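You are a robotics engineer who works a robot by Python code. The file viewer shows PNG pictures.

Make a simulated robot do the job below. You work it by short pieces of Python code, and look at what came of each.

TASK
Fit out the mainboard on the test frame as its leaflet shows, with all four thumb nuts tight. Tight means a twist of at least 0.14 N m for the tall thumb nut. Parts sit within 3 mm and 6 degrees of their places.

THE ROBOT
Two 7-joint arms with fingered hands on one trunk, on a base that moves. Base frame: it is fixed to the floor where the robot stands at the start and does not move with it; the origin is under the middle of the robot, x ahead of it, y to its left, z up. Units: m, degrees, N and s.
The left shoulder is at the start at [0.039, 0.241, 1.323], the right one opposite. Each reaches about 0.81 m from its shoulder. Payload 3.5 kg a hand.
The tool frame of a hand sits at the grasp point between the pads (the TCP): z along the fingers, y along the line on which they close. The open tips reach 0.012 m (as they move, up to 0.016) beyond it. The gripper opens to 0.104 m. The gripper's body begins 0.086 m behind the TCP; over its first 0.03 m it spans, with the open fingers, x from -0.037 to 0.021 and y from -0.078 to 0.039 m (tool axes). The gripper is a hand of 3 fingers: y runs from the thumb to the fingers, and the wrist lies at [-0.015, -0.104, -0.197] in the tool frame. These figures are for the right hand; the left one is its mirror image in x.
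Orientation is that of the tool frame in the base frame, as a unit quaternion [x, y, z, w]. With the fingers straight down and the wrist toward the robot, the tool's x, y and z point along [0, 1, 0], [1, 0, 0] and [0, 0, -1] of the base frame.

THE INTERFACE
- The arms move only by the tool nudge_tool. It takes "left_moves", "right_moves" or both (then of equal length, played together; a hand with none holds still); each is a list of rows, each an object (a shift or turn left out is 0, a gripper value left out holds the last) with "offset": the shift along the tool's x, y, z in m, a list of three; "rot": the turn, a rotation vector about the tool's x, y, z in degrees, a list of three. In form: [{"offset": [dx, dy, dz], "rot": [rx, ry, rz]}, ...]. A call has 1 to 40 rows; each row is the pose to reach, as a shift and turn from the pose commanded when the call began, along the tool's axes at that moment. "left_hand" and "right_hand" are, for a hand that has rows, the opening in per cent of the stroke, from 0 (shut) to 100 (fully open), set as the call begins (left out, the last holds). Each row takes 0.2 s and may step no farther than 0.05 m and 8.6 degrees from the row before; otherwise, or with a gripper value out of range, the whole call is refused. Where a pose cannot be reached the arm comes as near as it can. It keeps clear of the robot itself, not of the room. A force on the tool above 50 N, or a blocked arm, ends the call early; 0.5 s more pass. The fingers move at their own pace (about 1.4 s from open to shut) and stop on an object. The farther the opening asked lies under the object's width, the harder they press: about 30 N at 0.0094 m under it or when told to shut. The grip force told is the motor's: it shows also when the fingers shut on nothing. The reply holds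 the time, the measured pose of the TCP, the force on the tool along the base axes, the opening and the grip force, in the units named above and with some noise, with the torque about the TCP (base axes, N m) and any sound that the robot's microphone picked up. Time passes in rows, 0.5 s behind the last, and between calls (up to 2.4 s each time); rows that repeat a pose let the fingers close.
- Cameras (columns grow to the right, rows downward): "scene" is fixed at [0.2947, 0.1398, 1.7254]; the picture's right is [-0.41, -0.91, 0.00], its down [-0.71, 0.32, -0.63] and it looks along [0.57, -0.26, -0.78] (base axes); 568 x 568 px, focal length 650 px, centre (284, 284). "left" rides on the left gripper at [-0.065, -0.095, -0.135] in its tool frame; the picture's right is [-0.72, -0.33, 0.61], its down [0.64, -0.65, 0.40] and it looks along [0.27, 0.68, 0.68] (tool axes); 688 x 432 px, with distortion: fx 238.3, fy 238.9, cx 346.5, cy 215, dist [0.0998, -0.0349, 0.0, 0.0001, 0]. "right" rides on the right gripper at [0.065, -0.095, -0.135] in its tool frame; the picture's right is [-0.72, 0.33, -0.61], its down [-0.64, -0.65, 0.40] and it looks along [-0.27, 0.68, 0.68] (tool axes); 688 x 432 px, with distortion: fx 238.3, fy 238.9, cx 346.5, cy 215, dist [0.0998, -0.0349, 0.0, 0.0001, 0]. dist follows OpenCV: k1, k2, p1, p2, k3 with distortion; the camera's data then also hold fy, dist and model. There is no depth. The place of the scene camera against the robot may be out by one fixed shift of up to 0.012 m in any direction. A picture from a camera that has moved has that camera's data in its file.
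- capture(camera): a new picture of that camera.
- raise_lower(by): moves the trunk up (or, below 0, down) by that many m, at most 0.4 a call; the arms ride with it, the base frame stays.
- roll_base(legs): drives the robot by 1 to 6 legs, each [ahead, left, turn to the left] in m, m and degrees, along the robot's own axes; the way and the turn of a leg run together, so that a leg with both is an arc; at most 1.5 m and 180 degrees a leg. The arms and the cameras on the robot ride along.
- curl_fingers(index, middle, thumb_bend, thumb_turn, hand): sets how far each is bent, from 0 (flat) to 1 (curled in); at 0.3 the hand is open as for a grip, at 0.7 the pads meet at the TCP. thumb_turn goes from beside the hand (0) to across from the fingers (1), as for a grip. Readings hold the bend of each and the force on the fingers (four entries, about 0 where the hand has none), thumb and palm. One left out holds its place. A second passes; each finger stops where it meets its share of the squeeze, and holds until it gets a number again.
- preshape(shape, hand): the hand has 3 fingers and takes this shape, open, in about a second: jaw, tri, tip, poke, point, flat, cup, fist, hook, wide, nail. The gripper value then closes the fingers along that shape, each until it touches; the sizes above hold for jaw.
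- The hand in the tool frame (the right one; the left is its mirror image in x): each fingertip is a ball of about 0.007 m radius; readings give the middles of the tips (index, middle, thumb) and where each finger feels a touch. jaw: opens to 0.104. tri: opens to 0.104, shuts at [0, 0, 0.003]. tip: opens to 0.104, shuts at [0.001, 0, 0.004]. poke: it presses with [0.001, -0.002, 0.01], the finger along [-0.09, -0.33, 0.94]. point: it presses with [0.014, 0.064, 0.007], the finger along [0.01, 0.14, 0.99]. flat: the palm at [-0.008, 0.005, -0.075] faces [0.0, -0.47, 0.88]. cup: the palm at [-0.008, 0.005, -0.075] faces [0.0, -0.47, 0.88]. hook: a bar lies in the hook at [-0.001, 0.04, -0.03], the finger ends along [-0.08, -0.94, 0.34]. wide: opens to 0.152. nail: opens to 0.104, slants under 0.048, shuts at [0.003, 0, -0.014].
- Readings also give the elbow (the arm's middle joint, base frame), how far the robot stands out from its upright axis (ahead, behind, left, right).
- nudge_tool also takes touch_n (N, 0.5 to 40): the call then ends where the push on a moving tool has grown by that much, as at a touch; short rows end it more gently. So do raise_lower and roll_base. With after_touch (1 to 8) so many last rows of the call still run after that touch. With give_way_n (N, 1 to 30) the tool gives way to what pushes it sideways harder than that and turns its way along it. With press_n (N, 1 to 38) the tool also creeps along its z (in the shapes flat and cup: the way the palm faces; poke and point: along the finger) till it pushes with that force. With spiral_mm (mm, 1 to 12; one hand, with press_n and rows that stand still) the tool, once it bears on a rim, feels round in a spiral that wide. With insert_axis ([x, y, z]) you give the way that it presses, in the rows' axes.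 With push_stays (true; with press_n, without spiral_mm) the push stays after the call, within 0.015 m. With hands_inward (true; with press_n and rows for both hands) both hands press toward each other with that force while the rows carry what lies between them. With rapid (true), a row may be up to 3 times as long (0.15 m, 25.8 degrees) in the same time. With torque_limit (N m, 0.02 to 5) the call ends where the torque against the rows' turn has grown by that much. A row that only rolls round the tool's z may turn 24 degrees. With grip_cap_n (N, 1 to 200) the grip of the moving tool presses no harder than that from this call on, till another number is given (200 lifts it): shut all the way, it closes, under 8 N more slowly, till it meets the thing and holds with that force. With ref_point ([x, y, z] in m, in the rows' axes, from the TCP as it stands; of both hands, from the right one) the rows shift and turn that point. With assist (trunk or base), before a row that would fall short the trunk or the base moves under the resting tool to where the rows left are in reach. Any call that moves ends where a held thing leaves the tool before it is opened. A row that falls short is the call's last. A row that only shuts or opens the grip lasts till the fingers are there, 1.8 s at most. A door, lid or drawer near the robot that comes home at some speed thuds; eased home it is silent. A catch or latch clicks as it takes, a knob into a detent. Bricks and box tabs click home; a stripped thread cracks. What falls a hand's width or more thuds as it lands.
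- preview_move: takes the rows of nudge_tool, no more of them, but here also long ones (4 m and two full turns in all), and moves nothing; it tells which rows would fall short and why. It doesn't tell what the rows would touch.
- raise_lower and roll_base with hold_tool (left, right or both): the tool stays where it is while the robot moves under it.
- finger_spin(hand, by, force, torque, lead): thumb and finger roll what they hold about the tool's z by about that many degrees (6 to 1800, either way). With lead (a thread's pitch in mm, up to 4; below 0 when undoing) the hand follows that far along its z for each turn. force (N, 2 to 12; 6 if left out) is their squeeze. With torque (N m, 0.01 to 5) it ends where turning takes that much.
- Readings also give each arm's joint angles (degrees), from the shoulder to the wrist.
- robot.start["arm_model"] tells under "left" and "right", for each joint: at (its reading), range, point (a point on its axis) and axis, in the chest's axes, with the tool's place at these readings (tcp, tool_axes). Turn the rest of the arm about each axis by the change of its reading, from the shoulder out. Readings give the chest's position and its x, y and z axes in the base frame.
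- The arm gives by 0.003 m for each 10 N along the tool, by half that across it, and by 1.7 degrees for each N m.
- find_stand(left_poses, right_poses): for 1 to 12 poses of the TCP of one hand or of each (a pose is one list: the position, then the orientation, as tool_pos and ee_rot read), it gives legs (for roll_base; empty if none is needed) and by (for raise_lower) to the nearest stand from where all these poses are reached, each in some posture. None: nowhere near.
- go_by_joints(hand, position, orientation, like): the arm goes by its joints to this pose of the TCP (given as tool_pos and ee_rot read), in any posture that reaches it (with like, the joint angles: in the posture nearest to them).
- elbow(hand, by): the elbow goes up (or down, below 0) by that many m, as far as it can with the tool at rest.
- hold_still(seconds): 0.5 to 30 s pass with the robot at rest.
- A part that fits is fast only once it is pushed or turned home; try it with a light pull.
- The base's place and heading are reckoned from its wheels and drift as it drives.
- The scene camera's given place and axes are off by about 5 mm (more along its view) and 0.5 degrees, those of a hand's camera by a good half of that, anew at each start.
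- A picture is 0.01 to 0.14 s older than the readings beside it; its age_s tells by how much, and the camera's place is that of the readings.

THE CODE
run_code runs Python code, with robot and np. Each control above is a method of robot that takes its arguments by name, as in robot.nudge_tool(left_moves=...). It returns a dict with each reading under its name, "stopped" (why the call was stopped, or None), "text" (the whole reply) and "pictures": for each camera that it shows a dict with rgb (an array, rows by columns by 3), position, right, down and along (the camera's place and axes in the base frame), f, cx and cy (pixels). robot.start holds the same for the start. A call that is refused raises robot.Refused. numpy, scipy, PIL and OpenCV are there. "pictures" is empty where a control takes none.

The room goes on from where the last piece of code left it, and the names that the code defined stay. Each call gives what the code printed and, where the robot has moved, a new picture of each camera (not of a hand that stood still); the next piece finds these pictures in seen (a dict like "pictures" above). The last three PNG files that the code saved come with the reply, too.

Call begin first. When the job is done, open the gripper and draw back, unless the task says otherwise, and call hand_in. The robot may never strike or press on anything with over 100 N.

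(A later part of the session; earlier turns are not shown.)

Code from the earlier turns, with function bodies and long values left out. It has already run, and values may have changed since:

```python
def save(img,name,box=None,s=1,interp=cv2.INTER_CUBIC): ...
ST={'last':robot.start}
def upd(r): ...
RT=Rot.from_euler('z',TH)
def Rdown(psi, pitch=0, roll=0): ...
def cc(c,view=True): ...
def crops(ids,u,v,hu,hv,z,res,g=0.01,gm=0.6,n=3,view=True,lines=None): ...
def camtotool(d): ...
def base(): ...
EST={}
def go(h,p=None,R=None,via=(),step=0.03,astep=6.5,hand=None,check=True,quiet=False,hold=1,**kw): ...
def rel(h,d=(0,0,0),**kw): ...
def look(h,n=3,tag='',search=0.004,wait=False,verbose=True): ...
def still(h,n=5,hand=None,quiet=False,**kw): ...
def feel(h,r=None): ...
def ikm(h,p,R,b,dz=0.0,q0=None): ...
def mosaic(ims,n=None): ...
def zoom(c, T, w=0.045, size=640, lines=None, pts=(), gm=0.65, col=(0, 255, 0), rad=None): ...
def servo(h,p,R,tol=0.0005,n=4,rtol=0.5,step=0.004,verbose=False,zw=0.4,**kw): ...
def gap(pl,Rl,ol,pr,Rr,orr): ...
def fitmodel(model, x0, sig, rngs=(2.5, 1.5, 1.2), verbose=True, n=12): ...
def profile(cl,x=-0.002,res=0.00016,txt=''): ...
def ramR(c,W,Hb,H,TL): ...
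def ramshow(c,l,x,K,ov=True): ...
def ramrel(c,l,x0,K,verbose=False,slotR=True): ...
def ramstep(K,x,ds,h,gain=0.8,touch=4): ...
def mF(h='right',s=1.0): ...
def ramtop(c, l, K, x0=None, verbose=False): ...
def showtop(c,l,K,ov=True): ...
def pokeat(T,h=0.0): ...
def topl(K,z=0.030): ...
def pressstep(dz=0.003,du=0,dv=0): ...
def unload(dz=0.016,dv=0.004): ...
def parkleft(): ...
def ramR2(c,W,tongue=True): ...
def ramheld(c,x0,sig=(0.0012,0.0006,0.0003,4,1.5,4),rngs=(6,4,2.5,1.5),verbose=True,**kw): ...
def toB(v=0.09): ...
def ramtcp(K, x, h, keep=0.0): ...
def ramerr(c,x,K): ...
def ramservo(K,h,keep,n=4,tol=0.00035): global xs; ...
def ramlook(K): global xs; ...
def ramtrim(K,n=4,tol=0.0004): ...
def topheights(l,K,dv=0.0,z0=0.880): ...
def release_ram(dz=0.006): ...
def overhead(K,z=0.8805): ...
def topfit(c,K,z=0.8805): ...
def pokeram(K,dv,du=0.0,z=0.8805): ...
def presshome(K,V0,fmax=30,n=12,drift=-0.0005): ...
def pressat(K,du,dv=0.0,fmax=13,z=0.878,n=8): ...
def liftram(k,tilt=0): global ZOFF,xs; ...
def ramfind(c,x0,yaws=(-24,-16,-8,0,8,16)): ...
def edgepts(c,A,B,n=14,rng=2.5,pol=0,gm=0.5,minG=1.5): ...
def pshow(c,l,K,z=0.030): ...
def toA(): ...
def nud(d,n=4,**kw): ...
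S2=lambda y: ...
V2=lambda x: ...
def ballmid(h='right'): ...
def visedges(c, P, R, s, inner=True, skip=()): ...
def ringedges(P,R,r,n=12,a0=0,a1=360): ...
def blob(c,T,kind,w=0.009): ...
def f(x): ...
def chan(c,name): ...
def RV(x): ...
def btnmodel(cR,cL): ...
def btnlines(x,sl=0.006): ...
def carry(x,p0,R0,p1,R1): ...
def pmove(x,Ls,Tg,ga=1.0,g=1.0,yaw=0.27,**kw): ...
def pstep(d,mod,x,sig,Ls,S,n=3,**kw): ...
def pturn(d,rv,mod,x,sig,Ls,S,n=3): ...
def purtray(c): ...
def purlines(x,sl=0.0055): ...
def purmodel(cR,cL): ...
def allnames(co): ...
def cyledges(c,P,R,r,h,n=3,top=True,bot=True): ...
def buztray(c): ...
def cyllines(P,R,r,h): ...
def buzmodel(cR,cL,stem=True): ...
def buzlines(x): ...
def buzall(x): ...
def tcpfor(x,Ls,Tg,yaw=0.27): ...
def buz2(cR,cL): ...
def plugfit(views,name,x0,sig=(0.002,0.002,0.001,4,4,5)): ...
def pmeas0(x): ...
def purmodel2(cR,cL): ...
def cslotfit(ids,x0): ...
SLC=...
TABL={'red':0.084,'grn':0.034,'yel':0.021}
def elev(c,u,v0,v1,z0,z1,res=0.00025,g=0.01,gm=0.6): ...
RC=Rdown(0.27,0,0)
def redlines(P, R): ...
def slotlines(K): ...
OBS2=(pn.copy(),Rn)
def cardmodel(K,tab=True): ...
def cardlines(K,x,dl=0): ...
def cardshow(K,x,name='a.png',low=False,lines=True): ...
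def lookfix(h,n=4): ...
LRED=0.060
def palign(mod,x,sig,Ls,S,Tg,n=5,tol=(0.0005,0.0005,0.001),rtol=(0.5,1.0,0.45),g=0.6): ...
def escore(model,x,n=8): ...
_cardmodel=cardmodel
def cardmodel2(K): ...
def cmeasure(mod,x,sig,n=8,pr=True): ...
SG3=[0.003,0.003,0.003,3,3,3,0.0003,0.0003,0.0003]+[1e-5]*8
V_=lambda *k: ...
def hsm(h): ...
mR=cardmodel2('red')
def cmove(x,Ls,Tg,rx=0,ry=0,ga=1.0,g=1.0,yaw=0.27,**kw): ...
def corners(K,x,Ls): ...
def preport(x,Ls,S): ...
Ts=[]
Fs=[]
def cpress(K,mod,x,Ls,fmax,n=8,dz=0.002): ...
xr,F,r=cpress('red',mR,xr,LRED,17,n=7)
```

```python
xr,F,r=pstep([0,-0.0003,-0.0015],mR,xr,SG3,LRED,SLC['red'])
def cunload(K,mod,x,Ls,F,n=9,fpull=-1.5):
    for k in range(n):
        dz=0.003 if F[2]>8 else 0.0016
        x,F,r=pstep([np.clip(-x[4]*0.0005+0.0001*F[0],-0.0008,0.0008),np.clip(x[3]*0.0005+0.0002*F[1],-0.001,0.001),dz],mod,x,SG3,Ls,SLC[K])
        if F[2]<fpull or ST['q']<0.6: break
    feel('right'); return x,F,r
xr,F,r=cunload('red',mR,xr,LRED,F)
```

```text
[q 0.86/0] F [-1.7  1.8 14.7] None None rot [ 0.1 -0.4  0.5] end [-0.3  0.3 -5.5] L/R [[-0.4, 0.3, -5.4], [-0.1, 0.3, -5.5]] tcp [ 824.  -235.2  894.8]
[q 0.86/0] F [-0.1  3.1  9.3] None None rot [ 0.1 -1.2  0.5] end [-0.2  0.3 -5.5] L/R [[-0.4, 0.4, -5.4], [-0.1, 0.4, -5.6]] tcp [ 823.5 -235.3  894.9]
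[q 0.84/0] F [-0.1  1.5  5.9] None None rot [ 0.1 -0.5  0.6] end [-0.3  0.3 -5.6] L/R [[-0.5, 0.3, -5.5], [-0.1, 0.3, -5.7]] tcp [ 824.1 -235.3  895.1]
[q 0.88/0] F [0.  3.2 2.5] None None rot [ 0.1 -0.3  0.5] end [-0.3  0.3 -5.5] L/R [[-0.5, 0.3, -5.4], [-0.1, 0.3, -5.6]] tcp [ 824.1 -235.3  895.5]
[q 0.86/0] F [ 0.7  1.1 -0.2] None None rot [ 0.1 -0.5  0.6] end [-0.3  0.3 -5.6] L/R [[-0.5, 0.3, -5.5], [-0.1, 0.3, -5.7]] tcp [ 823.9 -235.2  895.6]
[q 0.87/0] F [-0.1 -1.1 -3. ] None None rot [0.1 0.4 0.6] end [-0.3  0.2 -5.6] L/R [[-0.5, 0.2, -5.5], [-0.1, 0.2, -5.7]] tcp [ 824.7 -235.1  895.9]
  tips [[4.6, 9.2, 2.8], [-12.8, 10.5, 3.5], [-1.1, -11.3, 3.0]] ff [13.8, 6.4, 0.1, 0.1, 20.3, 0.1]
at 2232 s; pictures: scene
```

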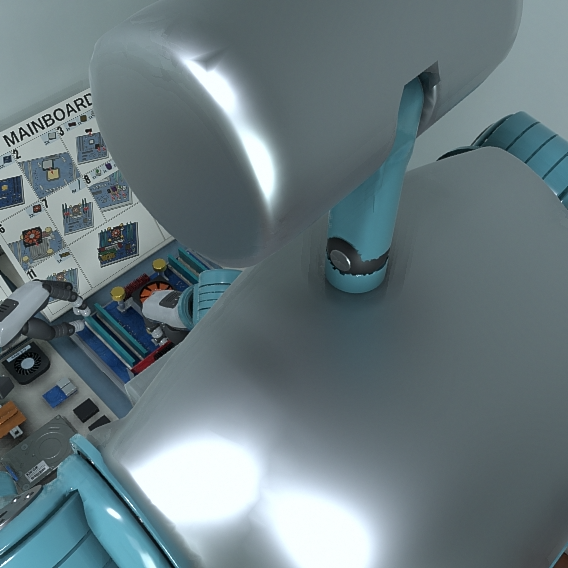

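```python
r=rel('right',(0,0,-0.0008),quiet=True)
r=still('right',6,hand=19); r=rel('right',(0,0,0.035),step=0.004,touch_n=4)
def cfree(K,mod,x,Ls):
    cR=look('right',4,verbose=False); cL=lookfix('left',4); ST['cRL']=(cR,cL); m=mod(cR,cL)
    x=fitmodel(m,x,SG3,n=8,verbose=False,rngs=(6,3.5,2,1.2)); print('q %.2f'%escore(m,x),end=' '); preport(x,Ls,SLC[K]); return x
xr=cfree('red',mR,xr,LRED); cardshow('red',xr)
```

```text
r p=[ 823.5 -234.5  898.6] psi=4.3 z=[0.044 0.019] F=[ 0.5 -0.5  0.8] T=[-0.01 -0.02 -0.01] op=18.7 gf=0.1 elb=[ 0.54 -0.48  1.03] q=[12, 13, -49, 112, -12, -80, 48] meanF=[-0.  -0.1 -1. ]
  tips [[5.5, 16.5, 4.5], [-11.1, 17.1, 3.9], [0.3, -17.8, 2.4]] ff [0.1, 0.1, 0.1, 0.0, 0.0, 0.1]
r p=[ 824.2 -234.9  933.5] psi=4.3 z=[0.044 0.019] F=[-0.2 -0.5  0.2] T=[-0.01 -0.01  0.03] op=18.7 gf=0.1 elb=[ 0.55 -0.47  1.03] q=[13, 12, -48, 117, -11, -86, 45]
q 0.85 rot [0.1 0.2 0.5] end [-0.4  0.2 -5.4] L/R [[-0.5, 0.2, -5.3], [-0.2, 0.2, -5.4]] tcp [ 825.1 -235.2  932.1]
at 2237 s; pictures: scene, right, a.png
```

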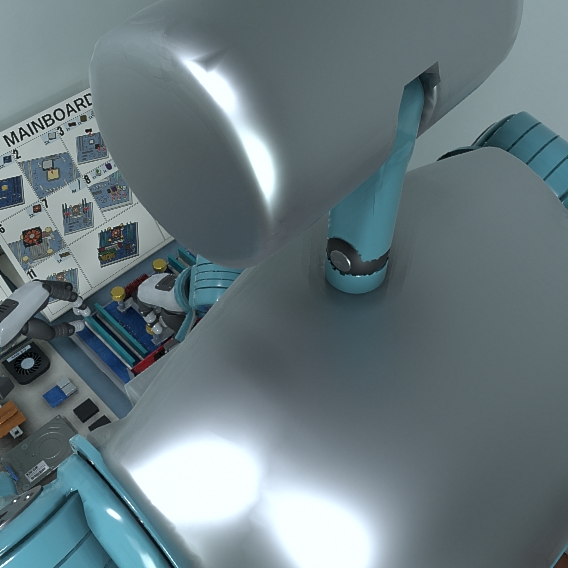

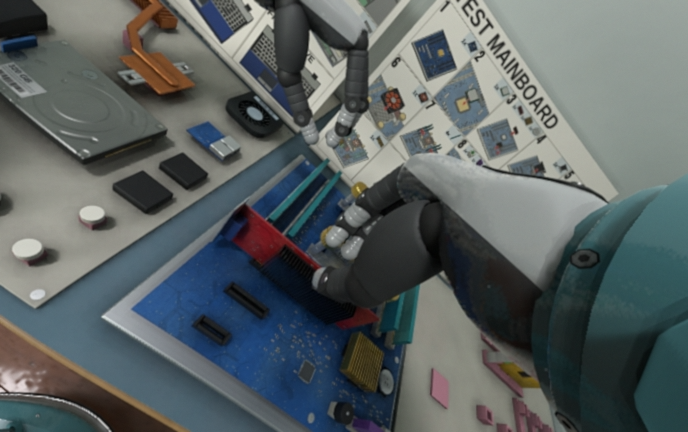

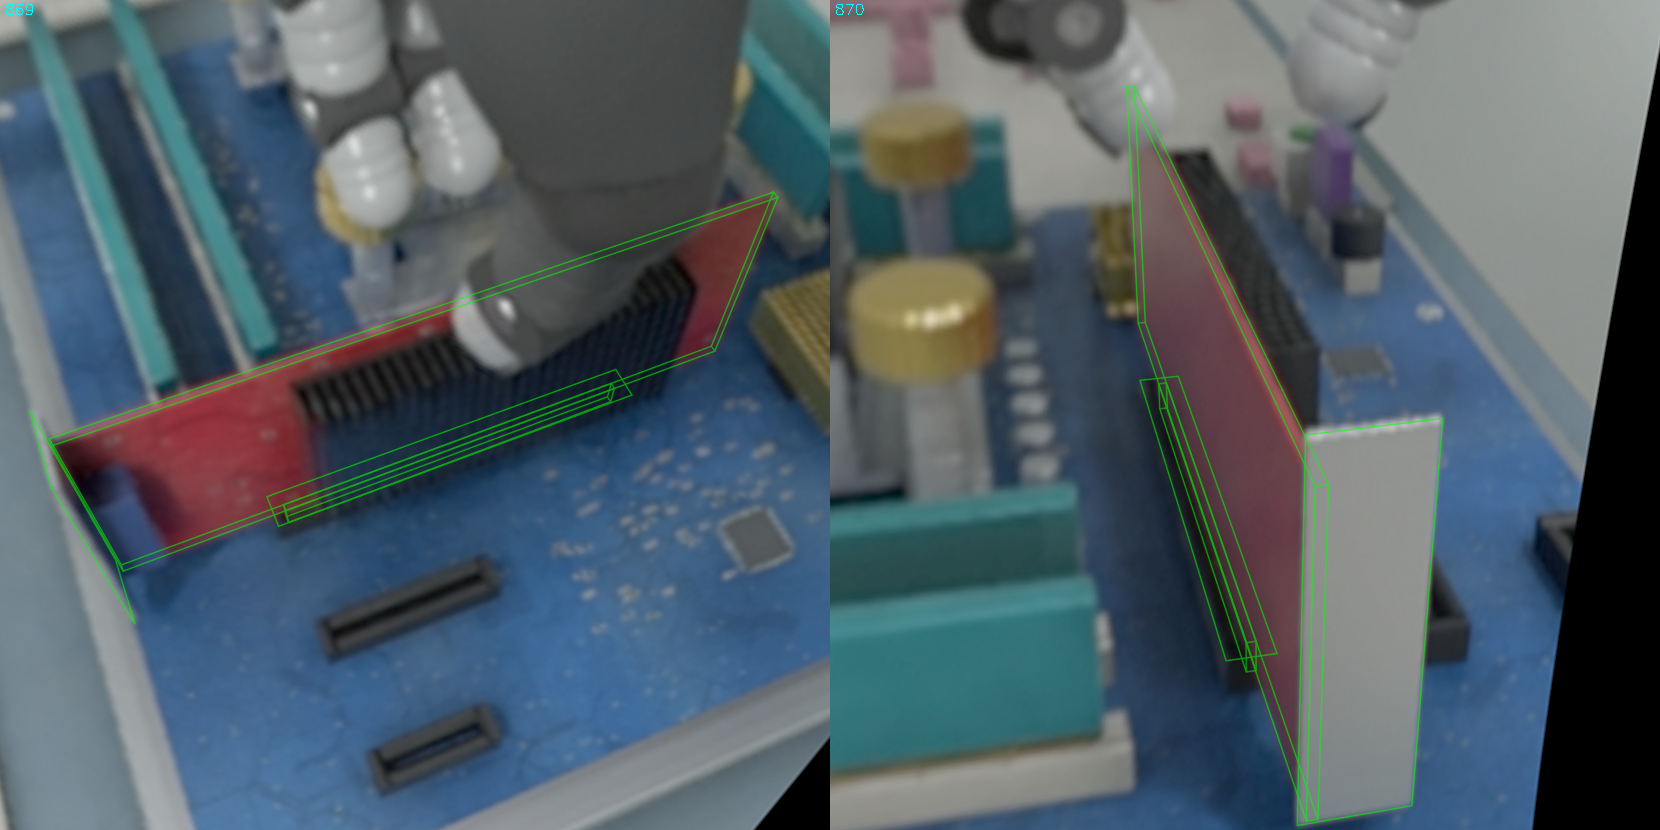

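```python
r=go('right',[0.835,-0.26,0.99],RC,step=0.02,quiet=True); r=still('right',6,hand=2); c=look('right',4,verbose=False); cl_=lookfix('left',4)
print(np.round(EST['right'][0]*1e3,1),cc(cl_)['position'])
im1=profile(cl_,x=-0.011); im2=profile(cl_,x=0.006); save(mosaic([im1,im2],2),'a.png')
```

```text
r p=[ 833.8 -258.3  990.3] psi=0.6 z=[-0.006 -0.009] F=[ 1.2  0.5 -0.2] T=[-0.01 -0.03  0.03] op=2.3 gf=0.0 elb=[ 0.58 -0.47  1.04] q=[19, 10, -43, 123, -6, -101, 41] meanF=[-0.  -0.1  0. ]
  tips [[6.1, 8.9, 3.9], [-11.1, 7.8, 3.4], [0.2, -9.7, 3.0]] ff [0.1, 0.0, 0.0, 0.0, 0.0, 0.0]
[ 835.6 -259.7  989.1] [ 0.8644 -0.0304  0.9943]
at 2241 s; pictures: scene, right, a.png
```

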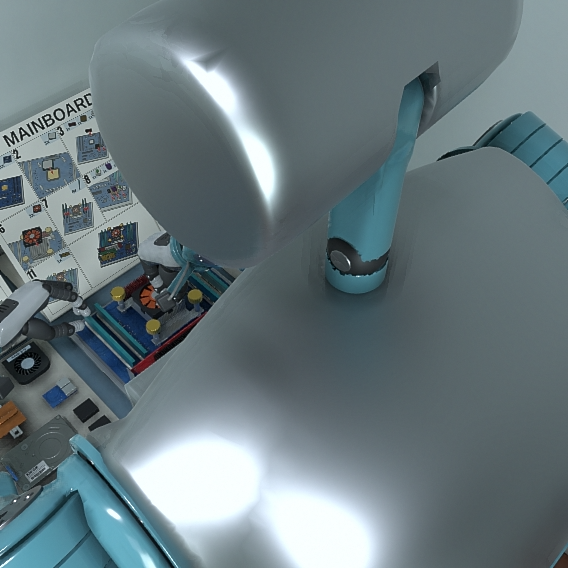

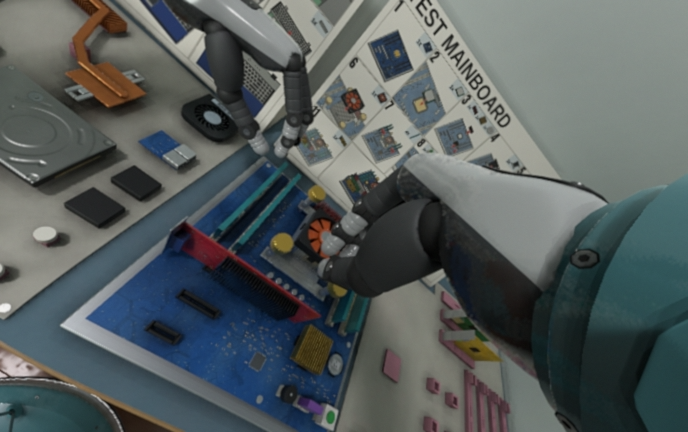

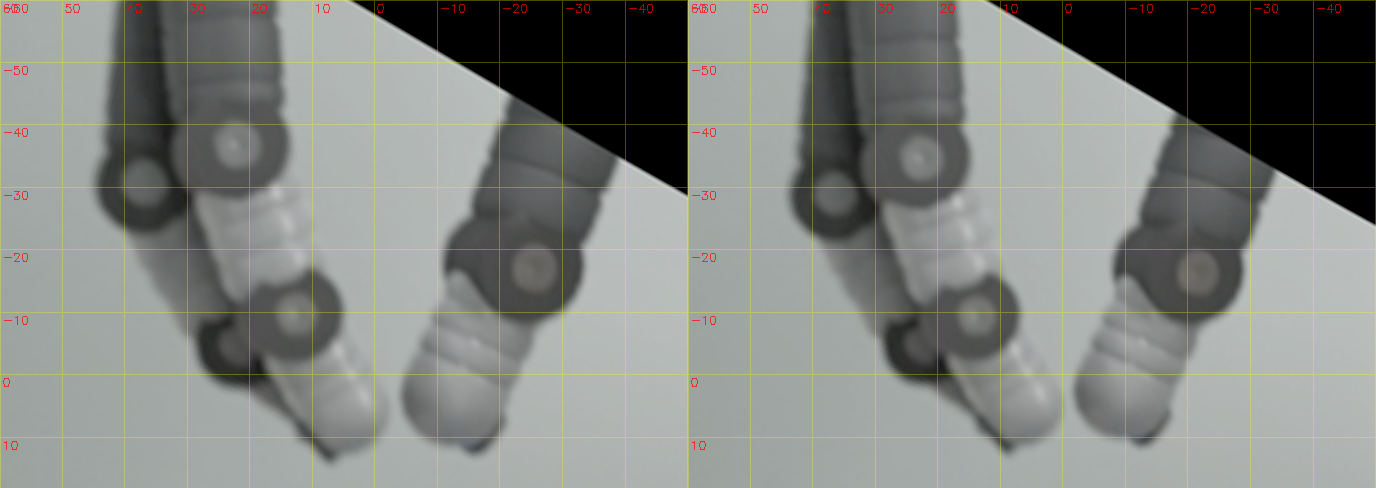

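```python
RG=Rdown(0.27,4,0); q0=ST['last']['right_joint angles']
print(ikm('right',[1.0175,-0.654,0.884],RG,base(),0,q0),ikm('right',[1.0175,-0.654,0.97],RG,base(),0,q0),ikm('right',[0.797,-0.214,0.904],RG,base(),0,q0),ikm('right',[0.767,-0.208,0.90],RG,base(),0,q0))
r=go('right',[0.84,-0.45,0.97],RC,step=0.025,quiet=True,hand=13)
pn=OBS2[0]+[-0.037,0,0.003]; print(gap(pn,OBS2[1],0.006,np.array([0.797,-0.214,0.904]),RG,0.006),gap(pn,OBS2[1],0.006,np.array([0.797,-0.214,0.96]),RG,0.006))
r=go('left',pn,OBS2[1],step=0.012,touch_n=5); cL=look('left',6)
r=go('right',[1.005,-0.655,0.93],RG,via=[([0.93,-0.63,0.96],RG)],step=0.025); c1=look('right',6)
save(crops([c1['id'],748,750],1.0,-0.655,0.035,0.07,0.885,0.00018,n=2),'a.png')
```

```text
{'err': 0.0, 'marg': 52, 'q': [33, 33, -9, 54, 45, -46, -18], 'elb': [0.63, -0.59, 1.12]} {'err': 0.0, 'marg': 51, 'q': [33, 32, 3, 70, 37, -64, -15], 'elb': [0.63, -0.59, 1.12]} {'err': 0.0, 'marg': 27, 'q': [13, 12, -59, 114, -20, -88, 58], 'elb': [0.55, -0.47, 1.03]} {'err': 0.0, 'marg': 26, 'q': [8, 11, -60, 116, -25, -88, 57], 'elb': [0.52, -0.46, 1.02]}
0.0706186223503609 0.08880892072737039
l p=[ 911.4 -160.1  924.2] psi=-59.2 z=[-0.127 -0.627] F=[ 0.8 -0.5  1.1] T=[-0.02 -0.    0.  ] op=6.8 gf=0.0 elb=[0.64 0.12 1.08] q=[30, 15, -30, 63, 100, -60, -66]
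locate 873 l [23, 2] inl 22 med 0.24 dTCP mm [-0.13 -0.9  -0.19] drot [ 0.06 -0.03 -0.12]
  vis p [ 911.61 -160.24  922.58] est err [-0.86  0.01  0.62] psi -59.39 [-0.1303 -0.6231]
r p=[1005.5 -655.7  930.4] psi=0.5 z=[0.062 0.   ] F=[0.5 0.2 0.5] T=[0.02 0.   0.04] op=12.2 gf=0.1 elb=[ 0.61 -0.63  1.13] q=[30, 41, -14, 66, 48, -50, -7]
locate 874 r [0, 20] inl 18 med 0.06 dTCP mm [-1.82 -0.95 -0.5 ] drot [ 0.    0.05 -0.01]
  vis p [1003.49 -655.22  929.54] est err [ 1.8  -0.24  0.69] psi 0.38 [0.065  0.0028]
at 2248 s; pictures: scene, right, left, a.png
```

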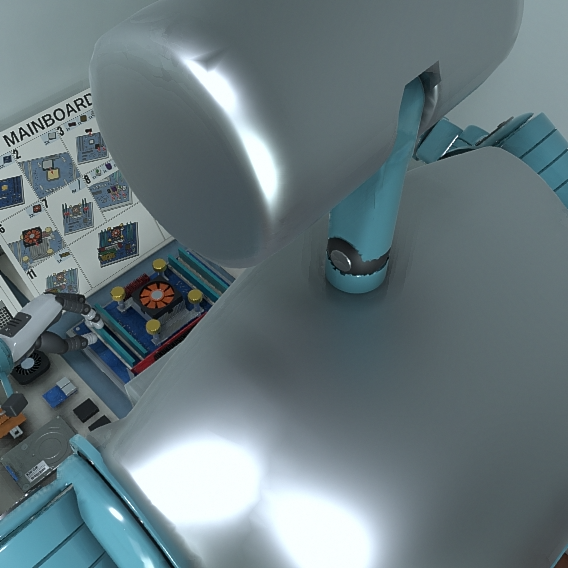

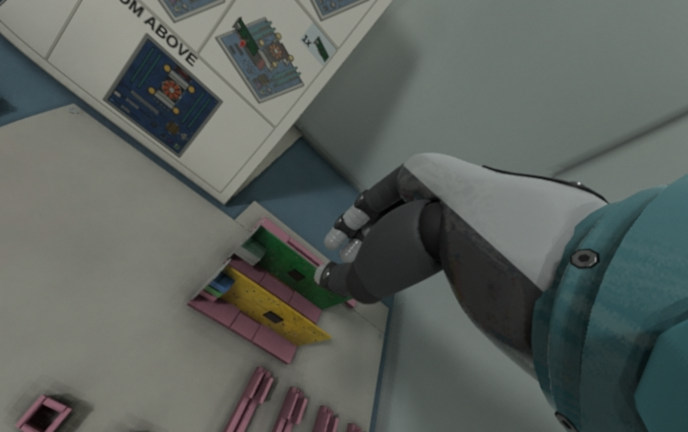

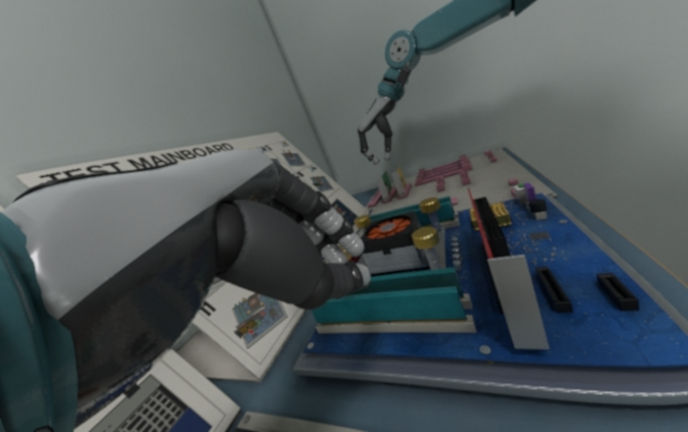

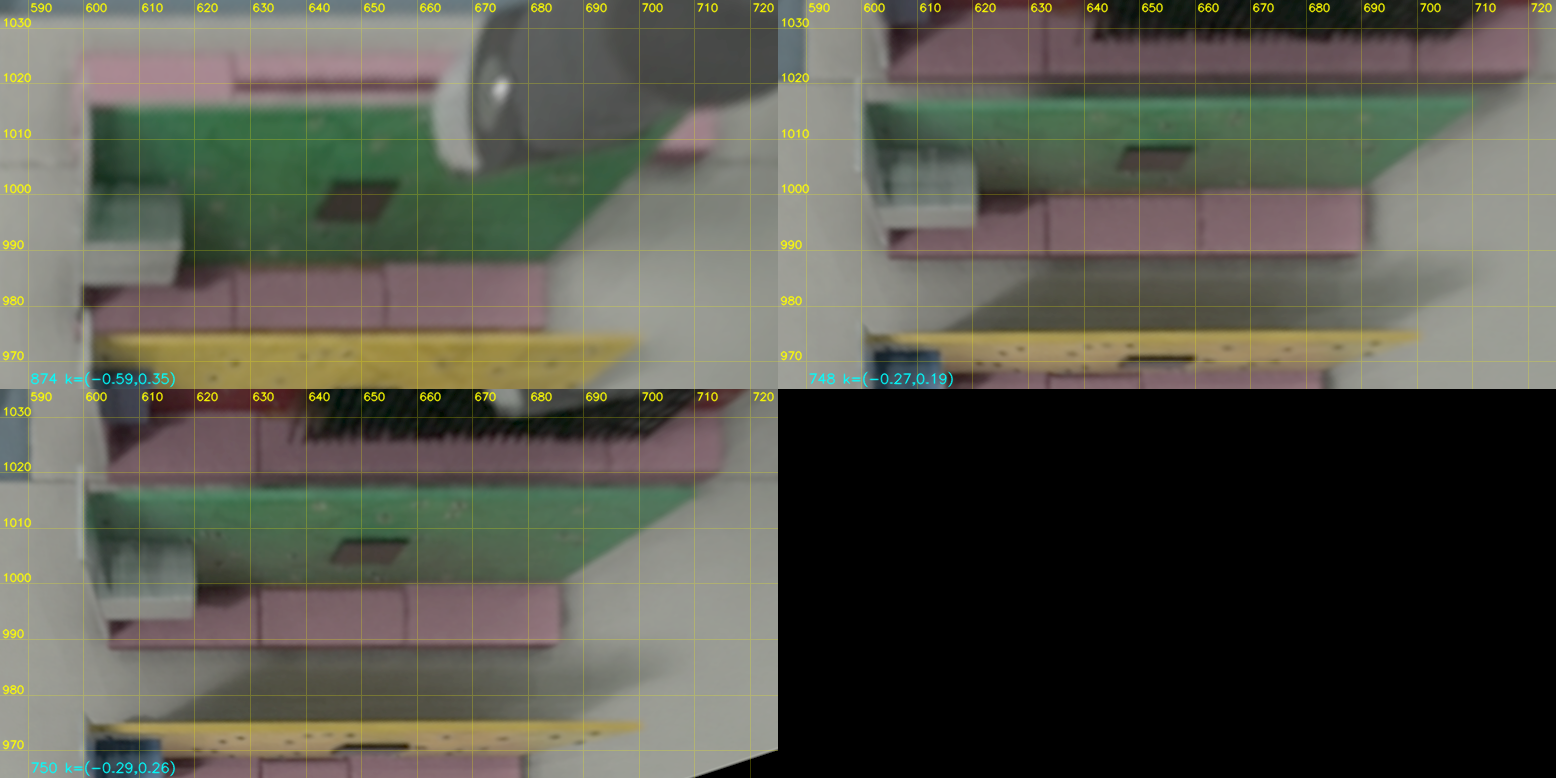

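```python
pG=np.array([1.0176,-0.6545,0.8835])
c=servo('right',pG+[0,0,0.018],RG,tol=0.0007,n=2,step=0.008,touch_n=4)
c=servo('right',pG,RG,tol=0.0006,n=2,step=0.004,touch_n=3.5); ST['F0']=mF(s=0.5)
r=still('right',9,hand=0,grip_cap_n=10); F=mF(s=0.5); print(np.round(F-ST['F0'],1)); cg=look('right',4)
def topdepth(c,col,y=-0.0007):
    p,R=camtotool(cc(c))
    def m(x): return [(c,p+R.apply([a,y+0.0008+x[1]*a,x[0]]),p+R.apply([b,y+0.0008+x[1]*b,x[0]]),(col,R.apply([0,0,1.]))) for a,b in ((0.045,0.028),(0.028,0.010))]
    x=fitmodel(m,[-0.001,0],[0.003,0.02],rngs=(4,2,1.2)); print('top edge at tool z %.1f mm, slope %.3f'%(x[0]*1e3,x[1])); return x
d_=topdepth(cg,'green')
xg0=np.r_[1.0171,-0.6553,0.884,0,0,0.27,0,0,0,0.055,-0.055,xr[11:17]]
save(mosaic([zoom(cg,[1.017,-0.65,0.865],w=0.07,size=800,lines=l) for l in (cardlines('grn',xg0)[:-1],None)],2),'a.png')
```

```text
servo 2 p [1017.7  -654.86  900.67] err [ 0.1  -0.36 -0.83] rot [-0.13 -0.12 -0.22] F [0.  0.1 0.2]
servo 2 p [1017.63 -654.69  882.67] err [ 0.03 -0.19 -0.83] rot [ 0.05 -0.39 -0.03] F [-0.5 -0.8 -0.1]
r p=[1017.8 -654.   883.2] psi=0.3 z=[ 0.074 -0.003] F=[-0.8 -0.  -0.9] T=[-0.    0.02  0.  ] op=0.3 gf=10.2 elb=[ 0.64 -0.6   1.13] q=[34, 36, -16, 52, 49, -42, -15] {'right_touch': [[0.0056, 0.0, 0.0021], [-0.0111, 0.0001, 0.0034], [-0.0011, -0.0016, 0.003]]} meanF=[0.  0.1 0.2]
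  tips [[6.0, 4.9, 3.6], [-10.8, 5.4, 3.0], [0.1, -7.1, 2.8]] ff [5.6, 2.9, 0.1, 0.0, 8.5, 0.0]
[-0.1 -0.1 -0.6]
locate 879 r [0, 11] inl 9 med 0.10 dTCP mm [-1.28 -0.58 -0.77] drot [0.11 0.05 0.01]
  vis p [1017.78 -654.53  883.06] est err [-0.15 -0.16 -0.39] psi 0.26 [0.0769 0.0011]
edges (n,med,mad): [(12, 0.04, 0.0), (12, 0.03, 0.0)]
top edge at tool z -1.1 mm, slope -0.007
at 2256 s; pictures: scene, right, a.png
```

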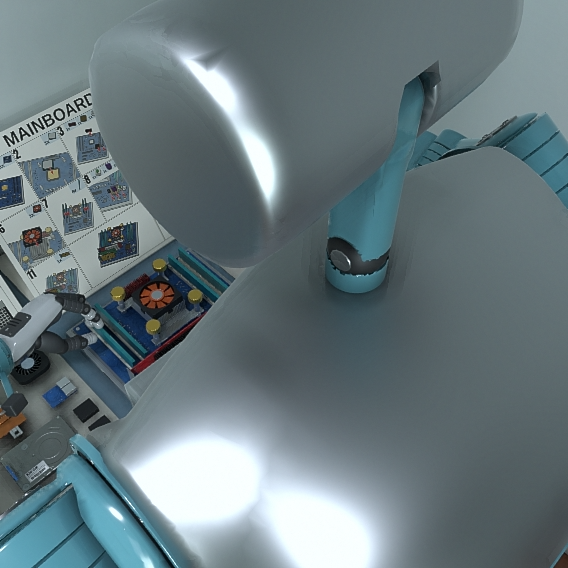

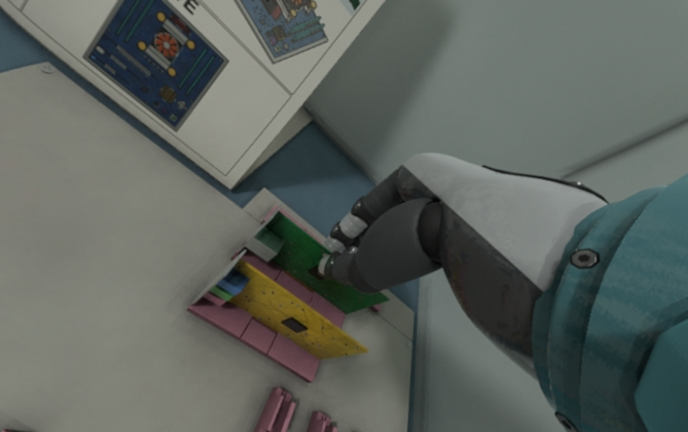

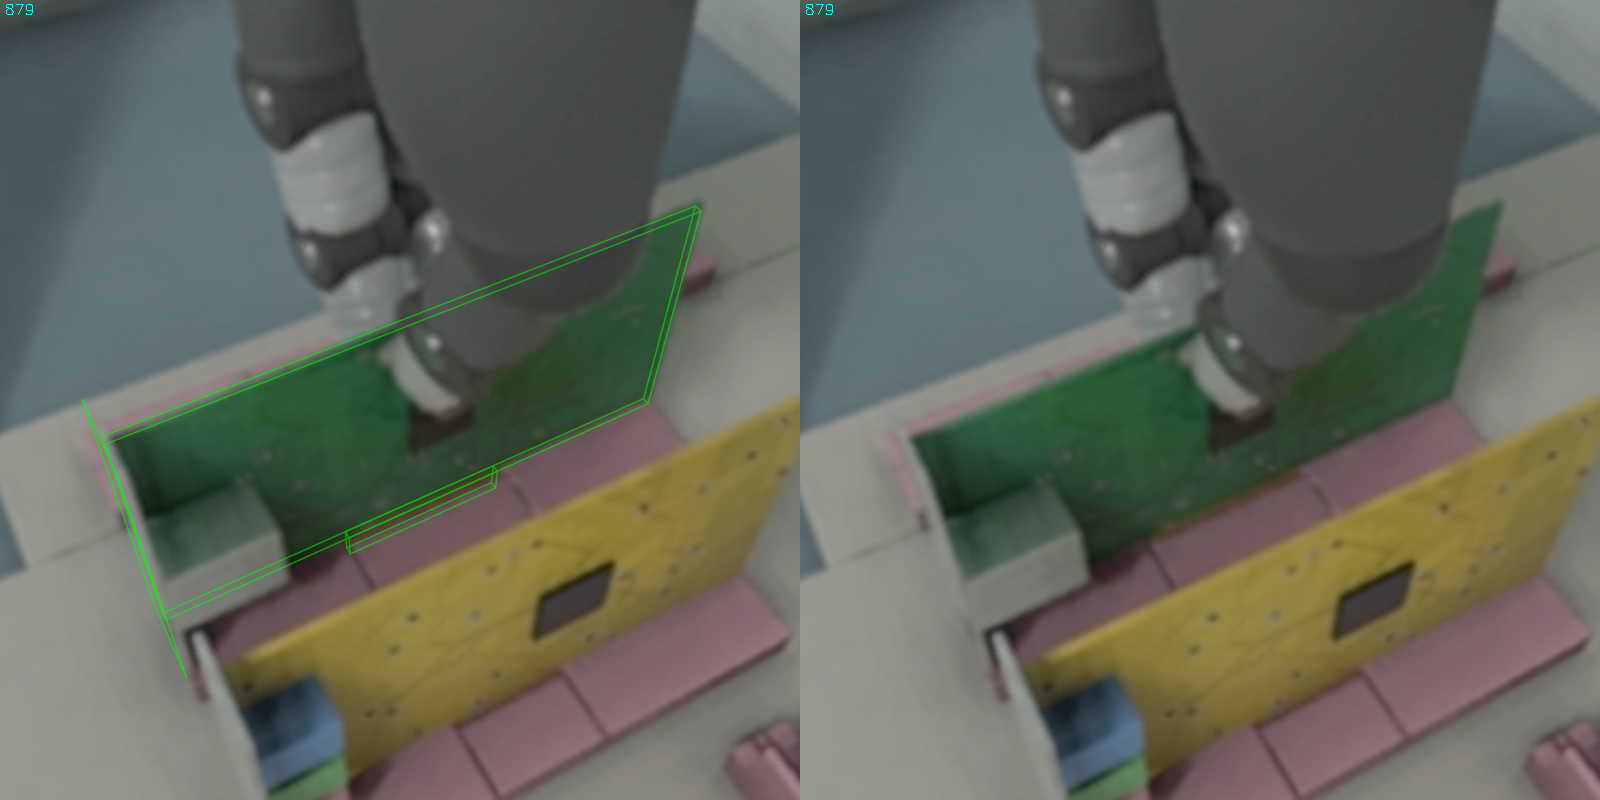

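```python
r=still('right',6,hand=0,grip_cap_n=21); F=mF(s=0.5); print(np.round(F-ST['F0'],1)); cg=look('right',4,verbose=False); d_=topdepth(cg,'green')
xg=xg0.copy(); ST['pp']=(EST['right'][0].copy(),EST['right'][1])
r=rel('right',(0,0,0.014),step=0.002,touch_n=8); feel('right'); F=mF(s=0.5); print(np.round(F-ST['F0'],1)); ch=look('right',4,verbose=False); d_=topdepth(ch,'green')
y=carry(xg,*ST['pp'],*EST['right'][:2])
save(mosaic([zoom(ch,[1.017,-0.65,0.878],w=0.07,size=800,lines=l) for l in (cardlines('grn',y)[:-1],None)],2),'a.png')
```

```text
r p=[1017.9 -654.5  883.3] psi=0.2 z=[ 0.073 -0.002] F=[-0.3 -1.6  0.3] T=[-0.03  0.03 -0.09] op=0.3 gf=21.1 elb=[ 0.64 -0.6   1.13] q=[34, 36, -16, 52, 49, -42, -15] {'right_touch': [[0.0093, -0.0003, 0.0031], [-0.0104, -0.0004, 0.0028], [0.0007, -0.0015, 0.0028]]} meanF=[ 0.  -0.7  0. ]
  tips [[9.5, 3.4, 2.8], [-9.5, 4.7, 3.5], [0.6, -5.8, 2.6]] ff [15.1, 6.2, 0.0, 0.0, 21.1, 0.0]
[ 0.1 -0.9 -0.1]
edges (n,med,mad): [(12, 0.05, 0.06), (11, -0.08, 0.11)]
top edge at tool z -0.3 mm, slope -0.024
r p=[1017.1 -655.7  897.3] psi=0.3 z=[ 0.073 -0.002] F=[ 0.5  0.4 -1. ] T=[ 0.   -0.02  0.03] op=0.3 gf=20.9 elb=[ 0.63 -0.61  1.13] q=[34, 37, -15, 56, 49, -44, -13] {'right_touch': [[0.0063, 0.0008, 0.0037], [-0.0103, -0.0004, 0.0034], [-0.0003, -0.0023, 0.0027]]}
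  tips [[7.7, 3.8, 3.5], [-9.5, 4.7, 3.5], [0.2, -6.2, 2.8]] ff [12.5, 6.2, 0.1, 0.0, 18.8, 0.0]
[-0.1 -0.1 -0.8]
edges (n,med,mad): [(12, 0.1, 0.13), (12, -0.06, 0.12)]
top edge at tool z -0.3 mm, slope -0.018
at 2260 s; pictures: scene, right, a.png
```

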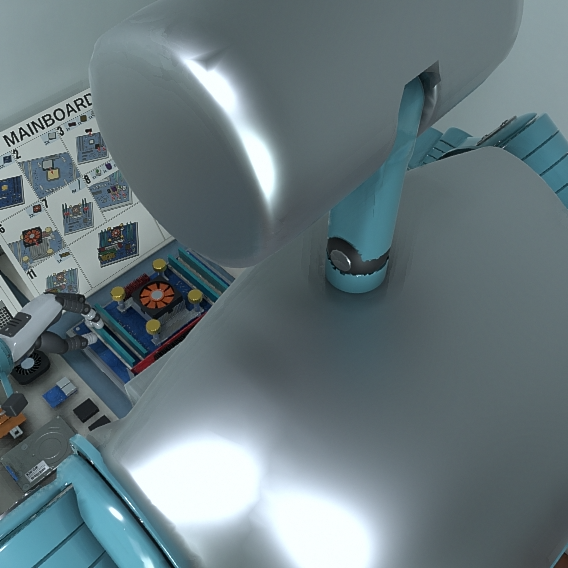

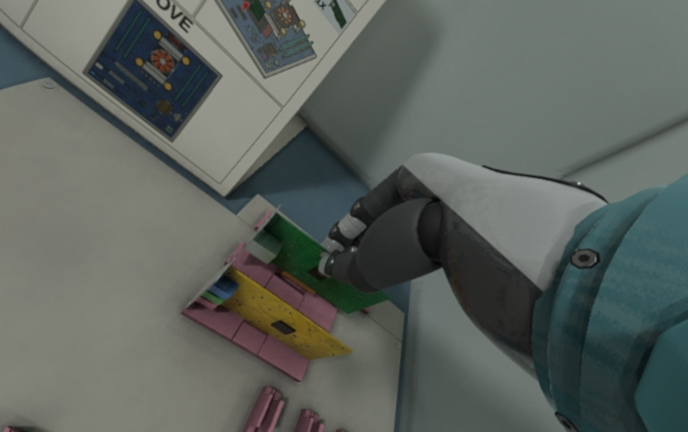

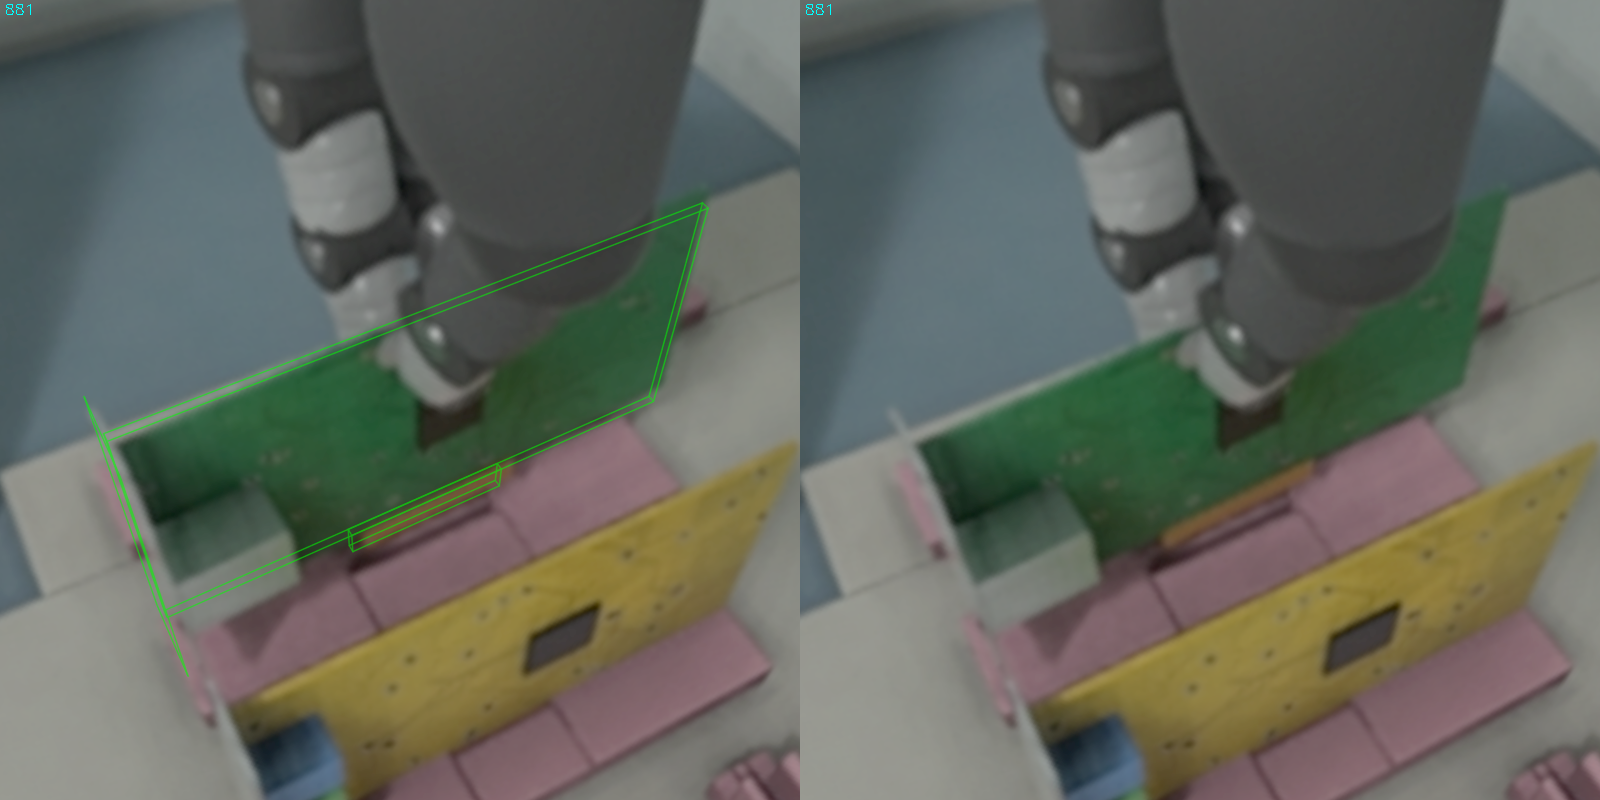

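```python
F=mF(s=2.0); ch=look('right',3,verbose=False); d_=topdepth(ch,'green'); feel('right')
assert d_[0]<0.0006
r=rel('right',(0,0,0.068),step=0.01,touch_n=6,quiet=True)
r=go('right',[0.86,-0.62,0.965],RG,step=0.018,quiet=True); c=look('right',3,verbose=False); d_=topdepth(c,'green'); feel('right')
r=go('right',[0.792,-0.213,0.962],RG,via=[([0.79,-0.45,0.965],RG)],step=0.018,quiet=True); c=look('right',3,verbose=False); d_=topdepth(c,'green')
r=go('right',[0.795,-0.213,0.928],RG,step=0.008,touch_n=4); cR=look('right',6); cL=look('left',6); feel('right'); ST['cRL']=(cR,cL)
xg=carry(xg,*ST['pp'],*EST['right'][:2]); ST['pp']=(EST['right'][0].copy(),EST['right'][1]); ST['K']='grn'
cardshow('grn',xg)
```

```text
edges (n,med,mad): [(12, 0.07, 0.06), (12, -0.01, 0.07)]
top edge at tool z -0.6 mm, slope -0.017
  tips [[7.7, 3.8, 3.5], [-9.5, 4.7, 3.5], [-0.2, -6.4, 2.8]] ff [13.1, 6.4, 0.0, 0.0, 19.3, 0.0]
edges (n,med,mad): [(12, -0.01, 0.06), (12, -0.03, 0.1)]
top edge at tool z -1.6 mm, slope -0.007
  tips [[5.1, 3.5, 3.2], [-9.5, 4.7, 3.5], [0.6, -6.7, 1.9]] ff [13.7, 5.9, 0.0, 0.0, 19.8, 0.0]
edges (n,med,mad): [(12, 0.05, 0.12), (12, -0.09, 0.12)]
top edge at tool z -0.9 mm, slope -0.038
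r p=[ 793.8 -213.8  928.4] psi=0.6 z=[ 0.071 -0.003] F=[ 0.2 -1.2  0.2] T=[ 0.02 -0.02  0.  ] op=0.3 gf=20.9 elb=[ 0.52 -0.44  1.03] q=[6, 6, -50, 118, -24, -87, 46] {'right_touch': [[0.0065, 0.0001, 0.0028], [-0.0113, -0.0003, 0.003], [0.0012, -0.0016, 0.0035]]}
locate 885 r [15, 42] inl 54 med 0.13 dTCP mm [-1.04  0.   -1.07] drot [ 0.04 -0.11 -0.01]
  vis p [ 795.06 -213.48  927.15] est err [-0.18  0.41  0.89] psi 0.56 [0.074  0.0019]
locate 886 l [10, 2] inl 12 med 0.16 dTCP mm [-0.15 -0.79 -0.22] drot [ 0.01 -0.05 -0.11]
  vis p [ 911.44 -160.25  922.61] est err [ 0.17  0.   -0.03] psi -59.42 [-0.1307 -0.624 ]
  tips [[7.3, 4.5, 4.0], [-11.1, 5.1, 3.7], [0.2, -5.8, 2.9]] ff [12.5, 7.1, 0.1, 0.1, 19.5, 0.0]
at 2275 s; pictures: scene, right, a.png
```

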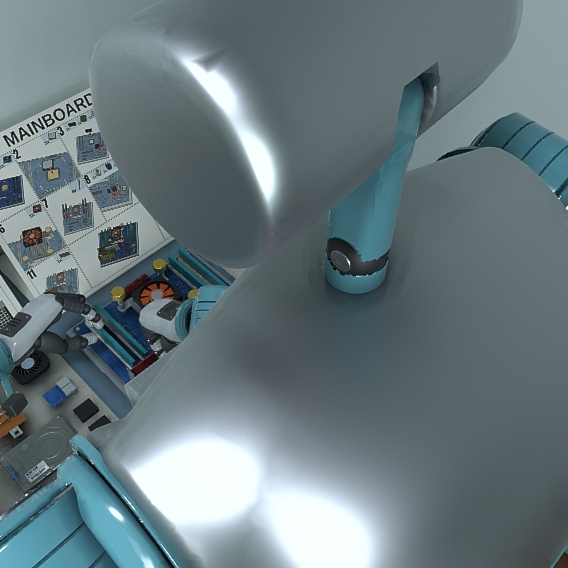

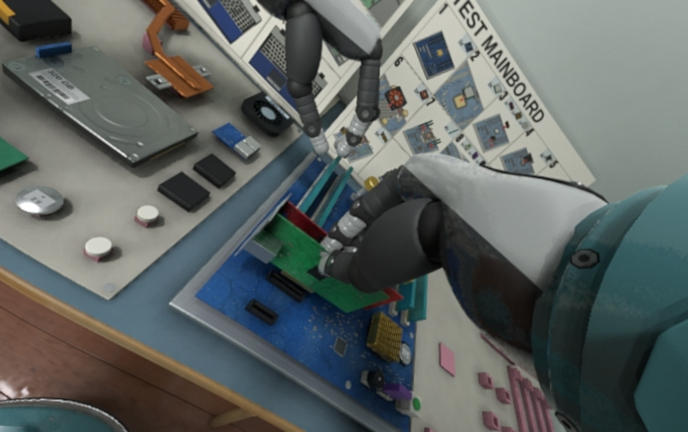

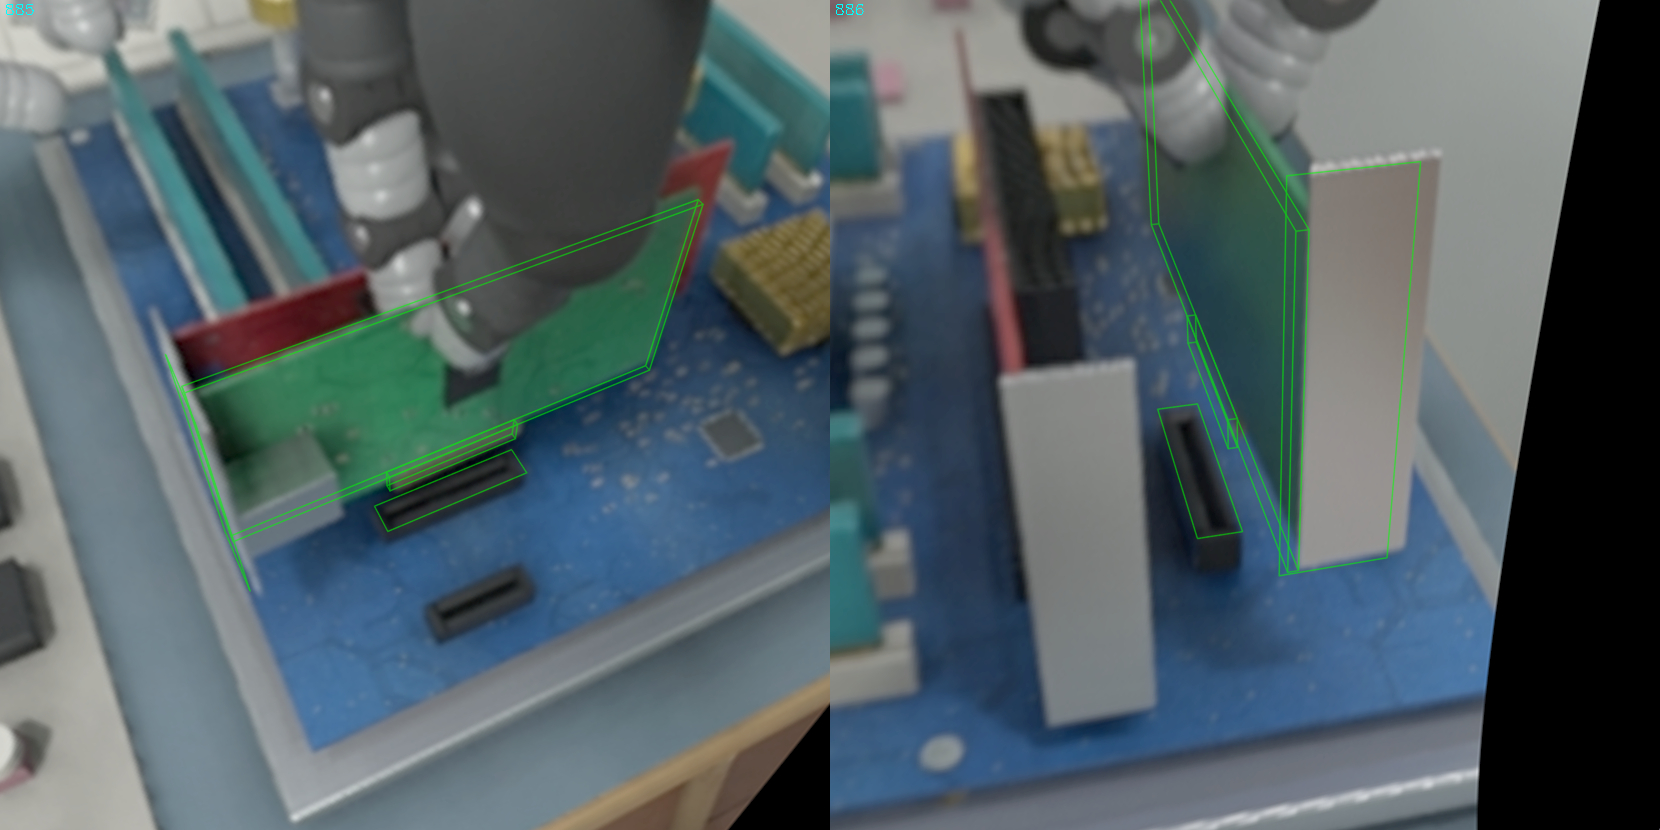

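```python
ST['gv']=0.002; ST['edgR']={'top':[(0.002,0.012)],'end':[(0.003,0.025),(0.025,0.05)],'bot':[(0.030,0.019),(-0.020,-0.035),(-0.035,-0.053)],'tab':[(0.015,0.0),(0.0,-0.015)]}; ST['slotsL']=['grn']; ST['extraR']=[]
def withtab(K):
    def mk(cR,cL):
        m0=_cardmodel(K,True)(cR,cL)
        def m(x):
            P=x[:3]; R=RV(x); V=lambda *k:P+R.apply(k); hP,ht=x[11:13]; tl=TABL[K]/2
            return m0(x)+[(cR,V(-0.0008,-tl,-hP-0.0012),V(-0.0008,-tl,-hP-ht+0.0012),('gold',R.apply([0,1.,0])))]
        return m
    return mk
y=xg.copy(); y[0]-=0.001; y[5]=3
SG0=[0.003,0.003,0.003,3,3,3,0.001,0.001,0.001,0.001,0.001,0.0003,0.001,0.0001,0.0001,0.0001,0.0001]
m=withtab('grn')(cR,cL); xg=fitmodel(m,y,SG0,n=10,rngs=(7,4,2.5,1.5,1.2)); print(escore(m,xg),np.round(xg[:3]*1e3,1),np.round(xg[3:6],2),np.round(xg[6:]*1e3,1))
cardshow('grn',xg); cardshow('grn',xg,'b.png',low=True)
```

```text
edges (n,med,mad): [(10, 0.02, 0.12), (10, -0.23, 0.13), (8, -0.05, 0.12), (10, 0.05, 0.01), (10, -0.09, 0.07), (10, 0.25, 0.06), (10, 0.07, 0.12), (10, -0.05, 0.12), (10, 0.11, 0.06), (10, -0.14, 0.06), (10, -0.03, 0.0), (10, -0.14, 0.07), 0, (9, 0.19, 0.11), (10, -0.13, 0.06), (10, 0.28, 0.12), (1, -0.37, 0.0), (9, 0.12, 0.13), (10, 0.05, 0.12), (10, -0.08, 0.13), 0, (7, -0.44, 0.12), (10, 0.05, 0.0), (10, -0.0, 0.19), 0]
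0.805 [ 793.3 -212.9  930.1] [-0.77  0.64  2.68] [  0.3   1.1  -0.4  54.1 -55.6  54.1   5.4   2.3 -13.7   7.7 -53.7]
at 2275 s; pictures: a.png, b.png
```

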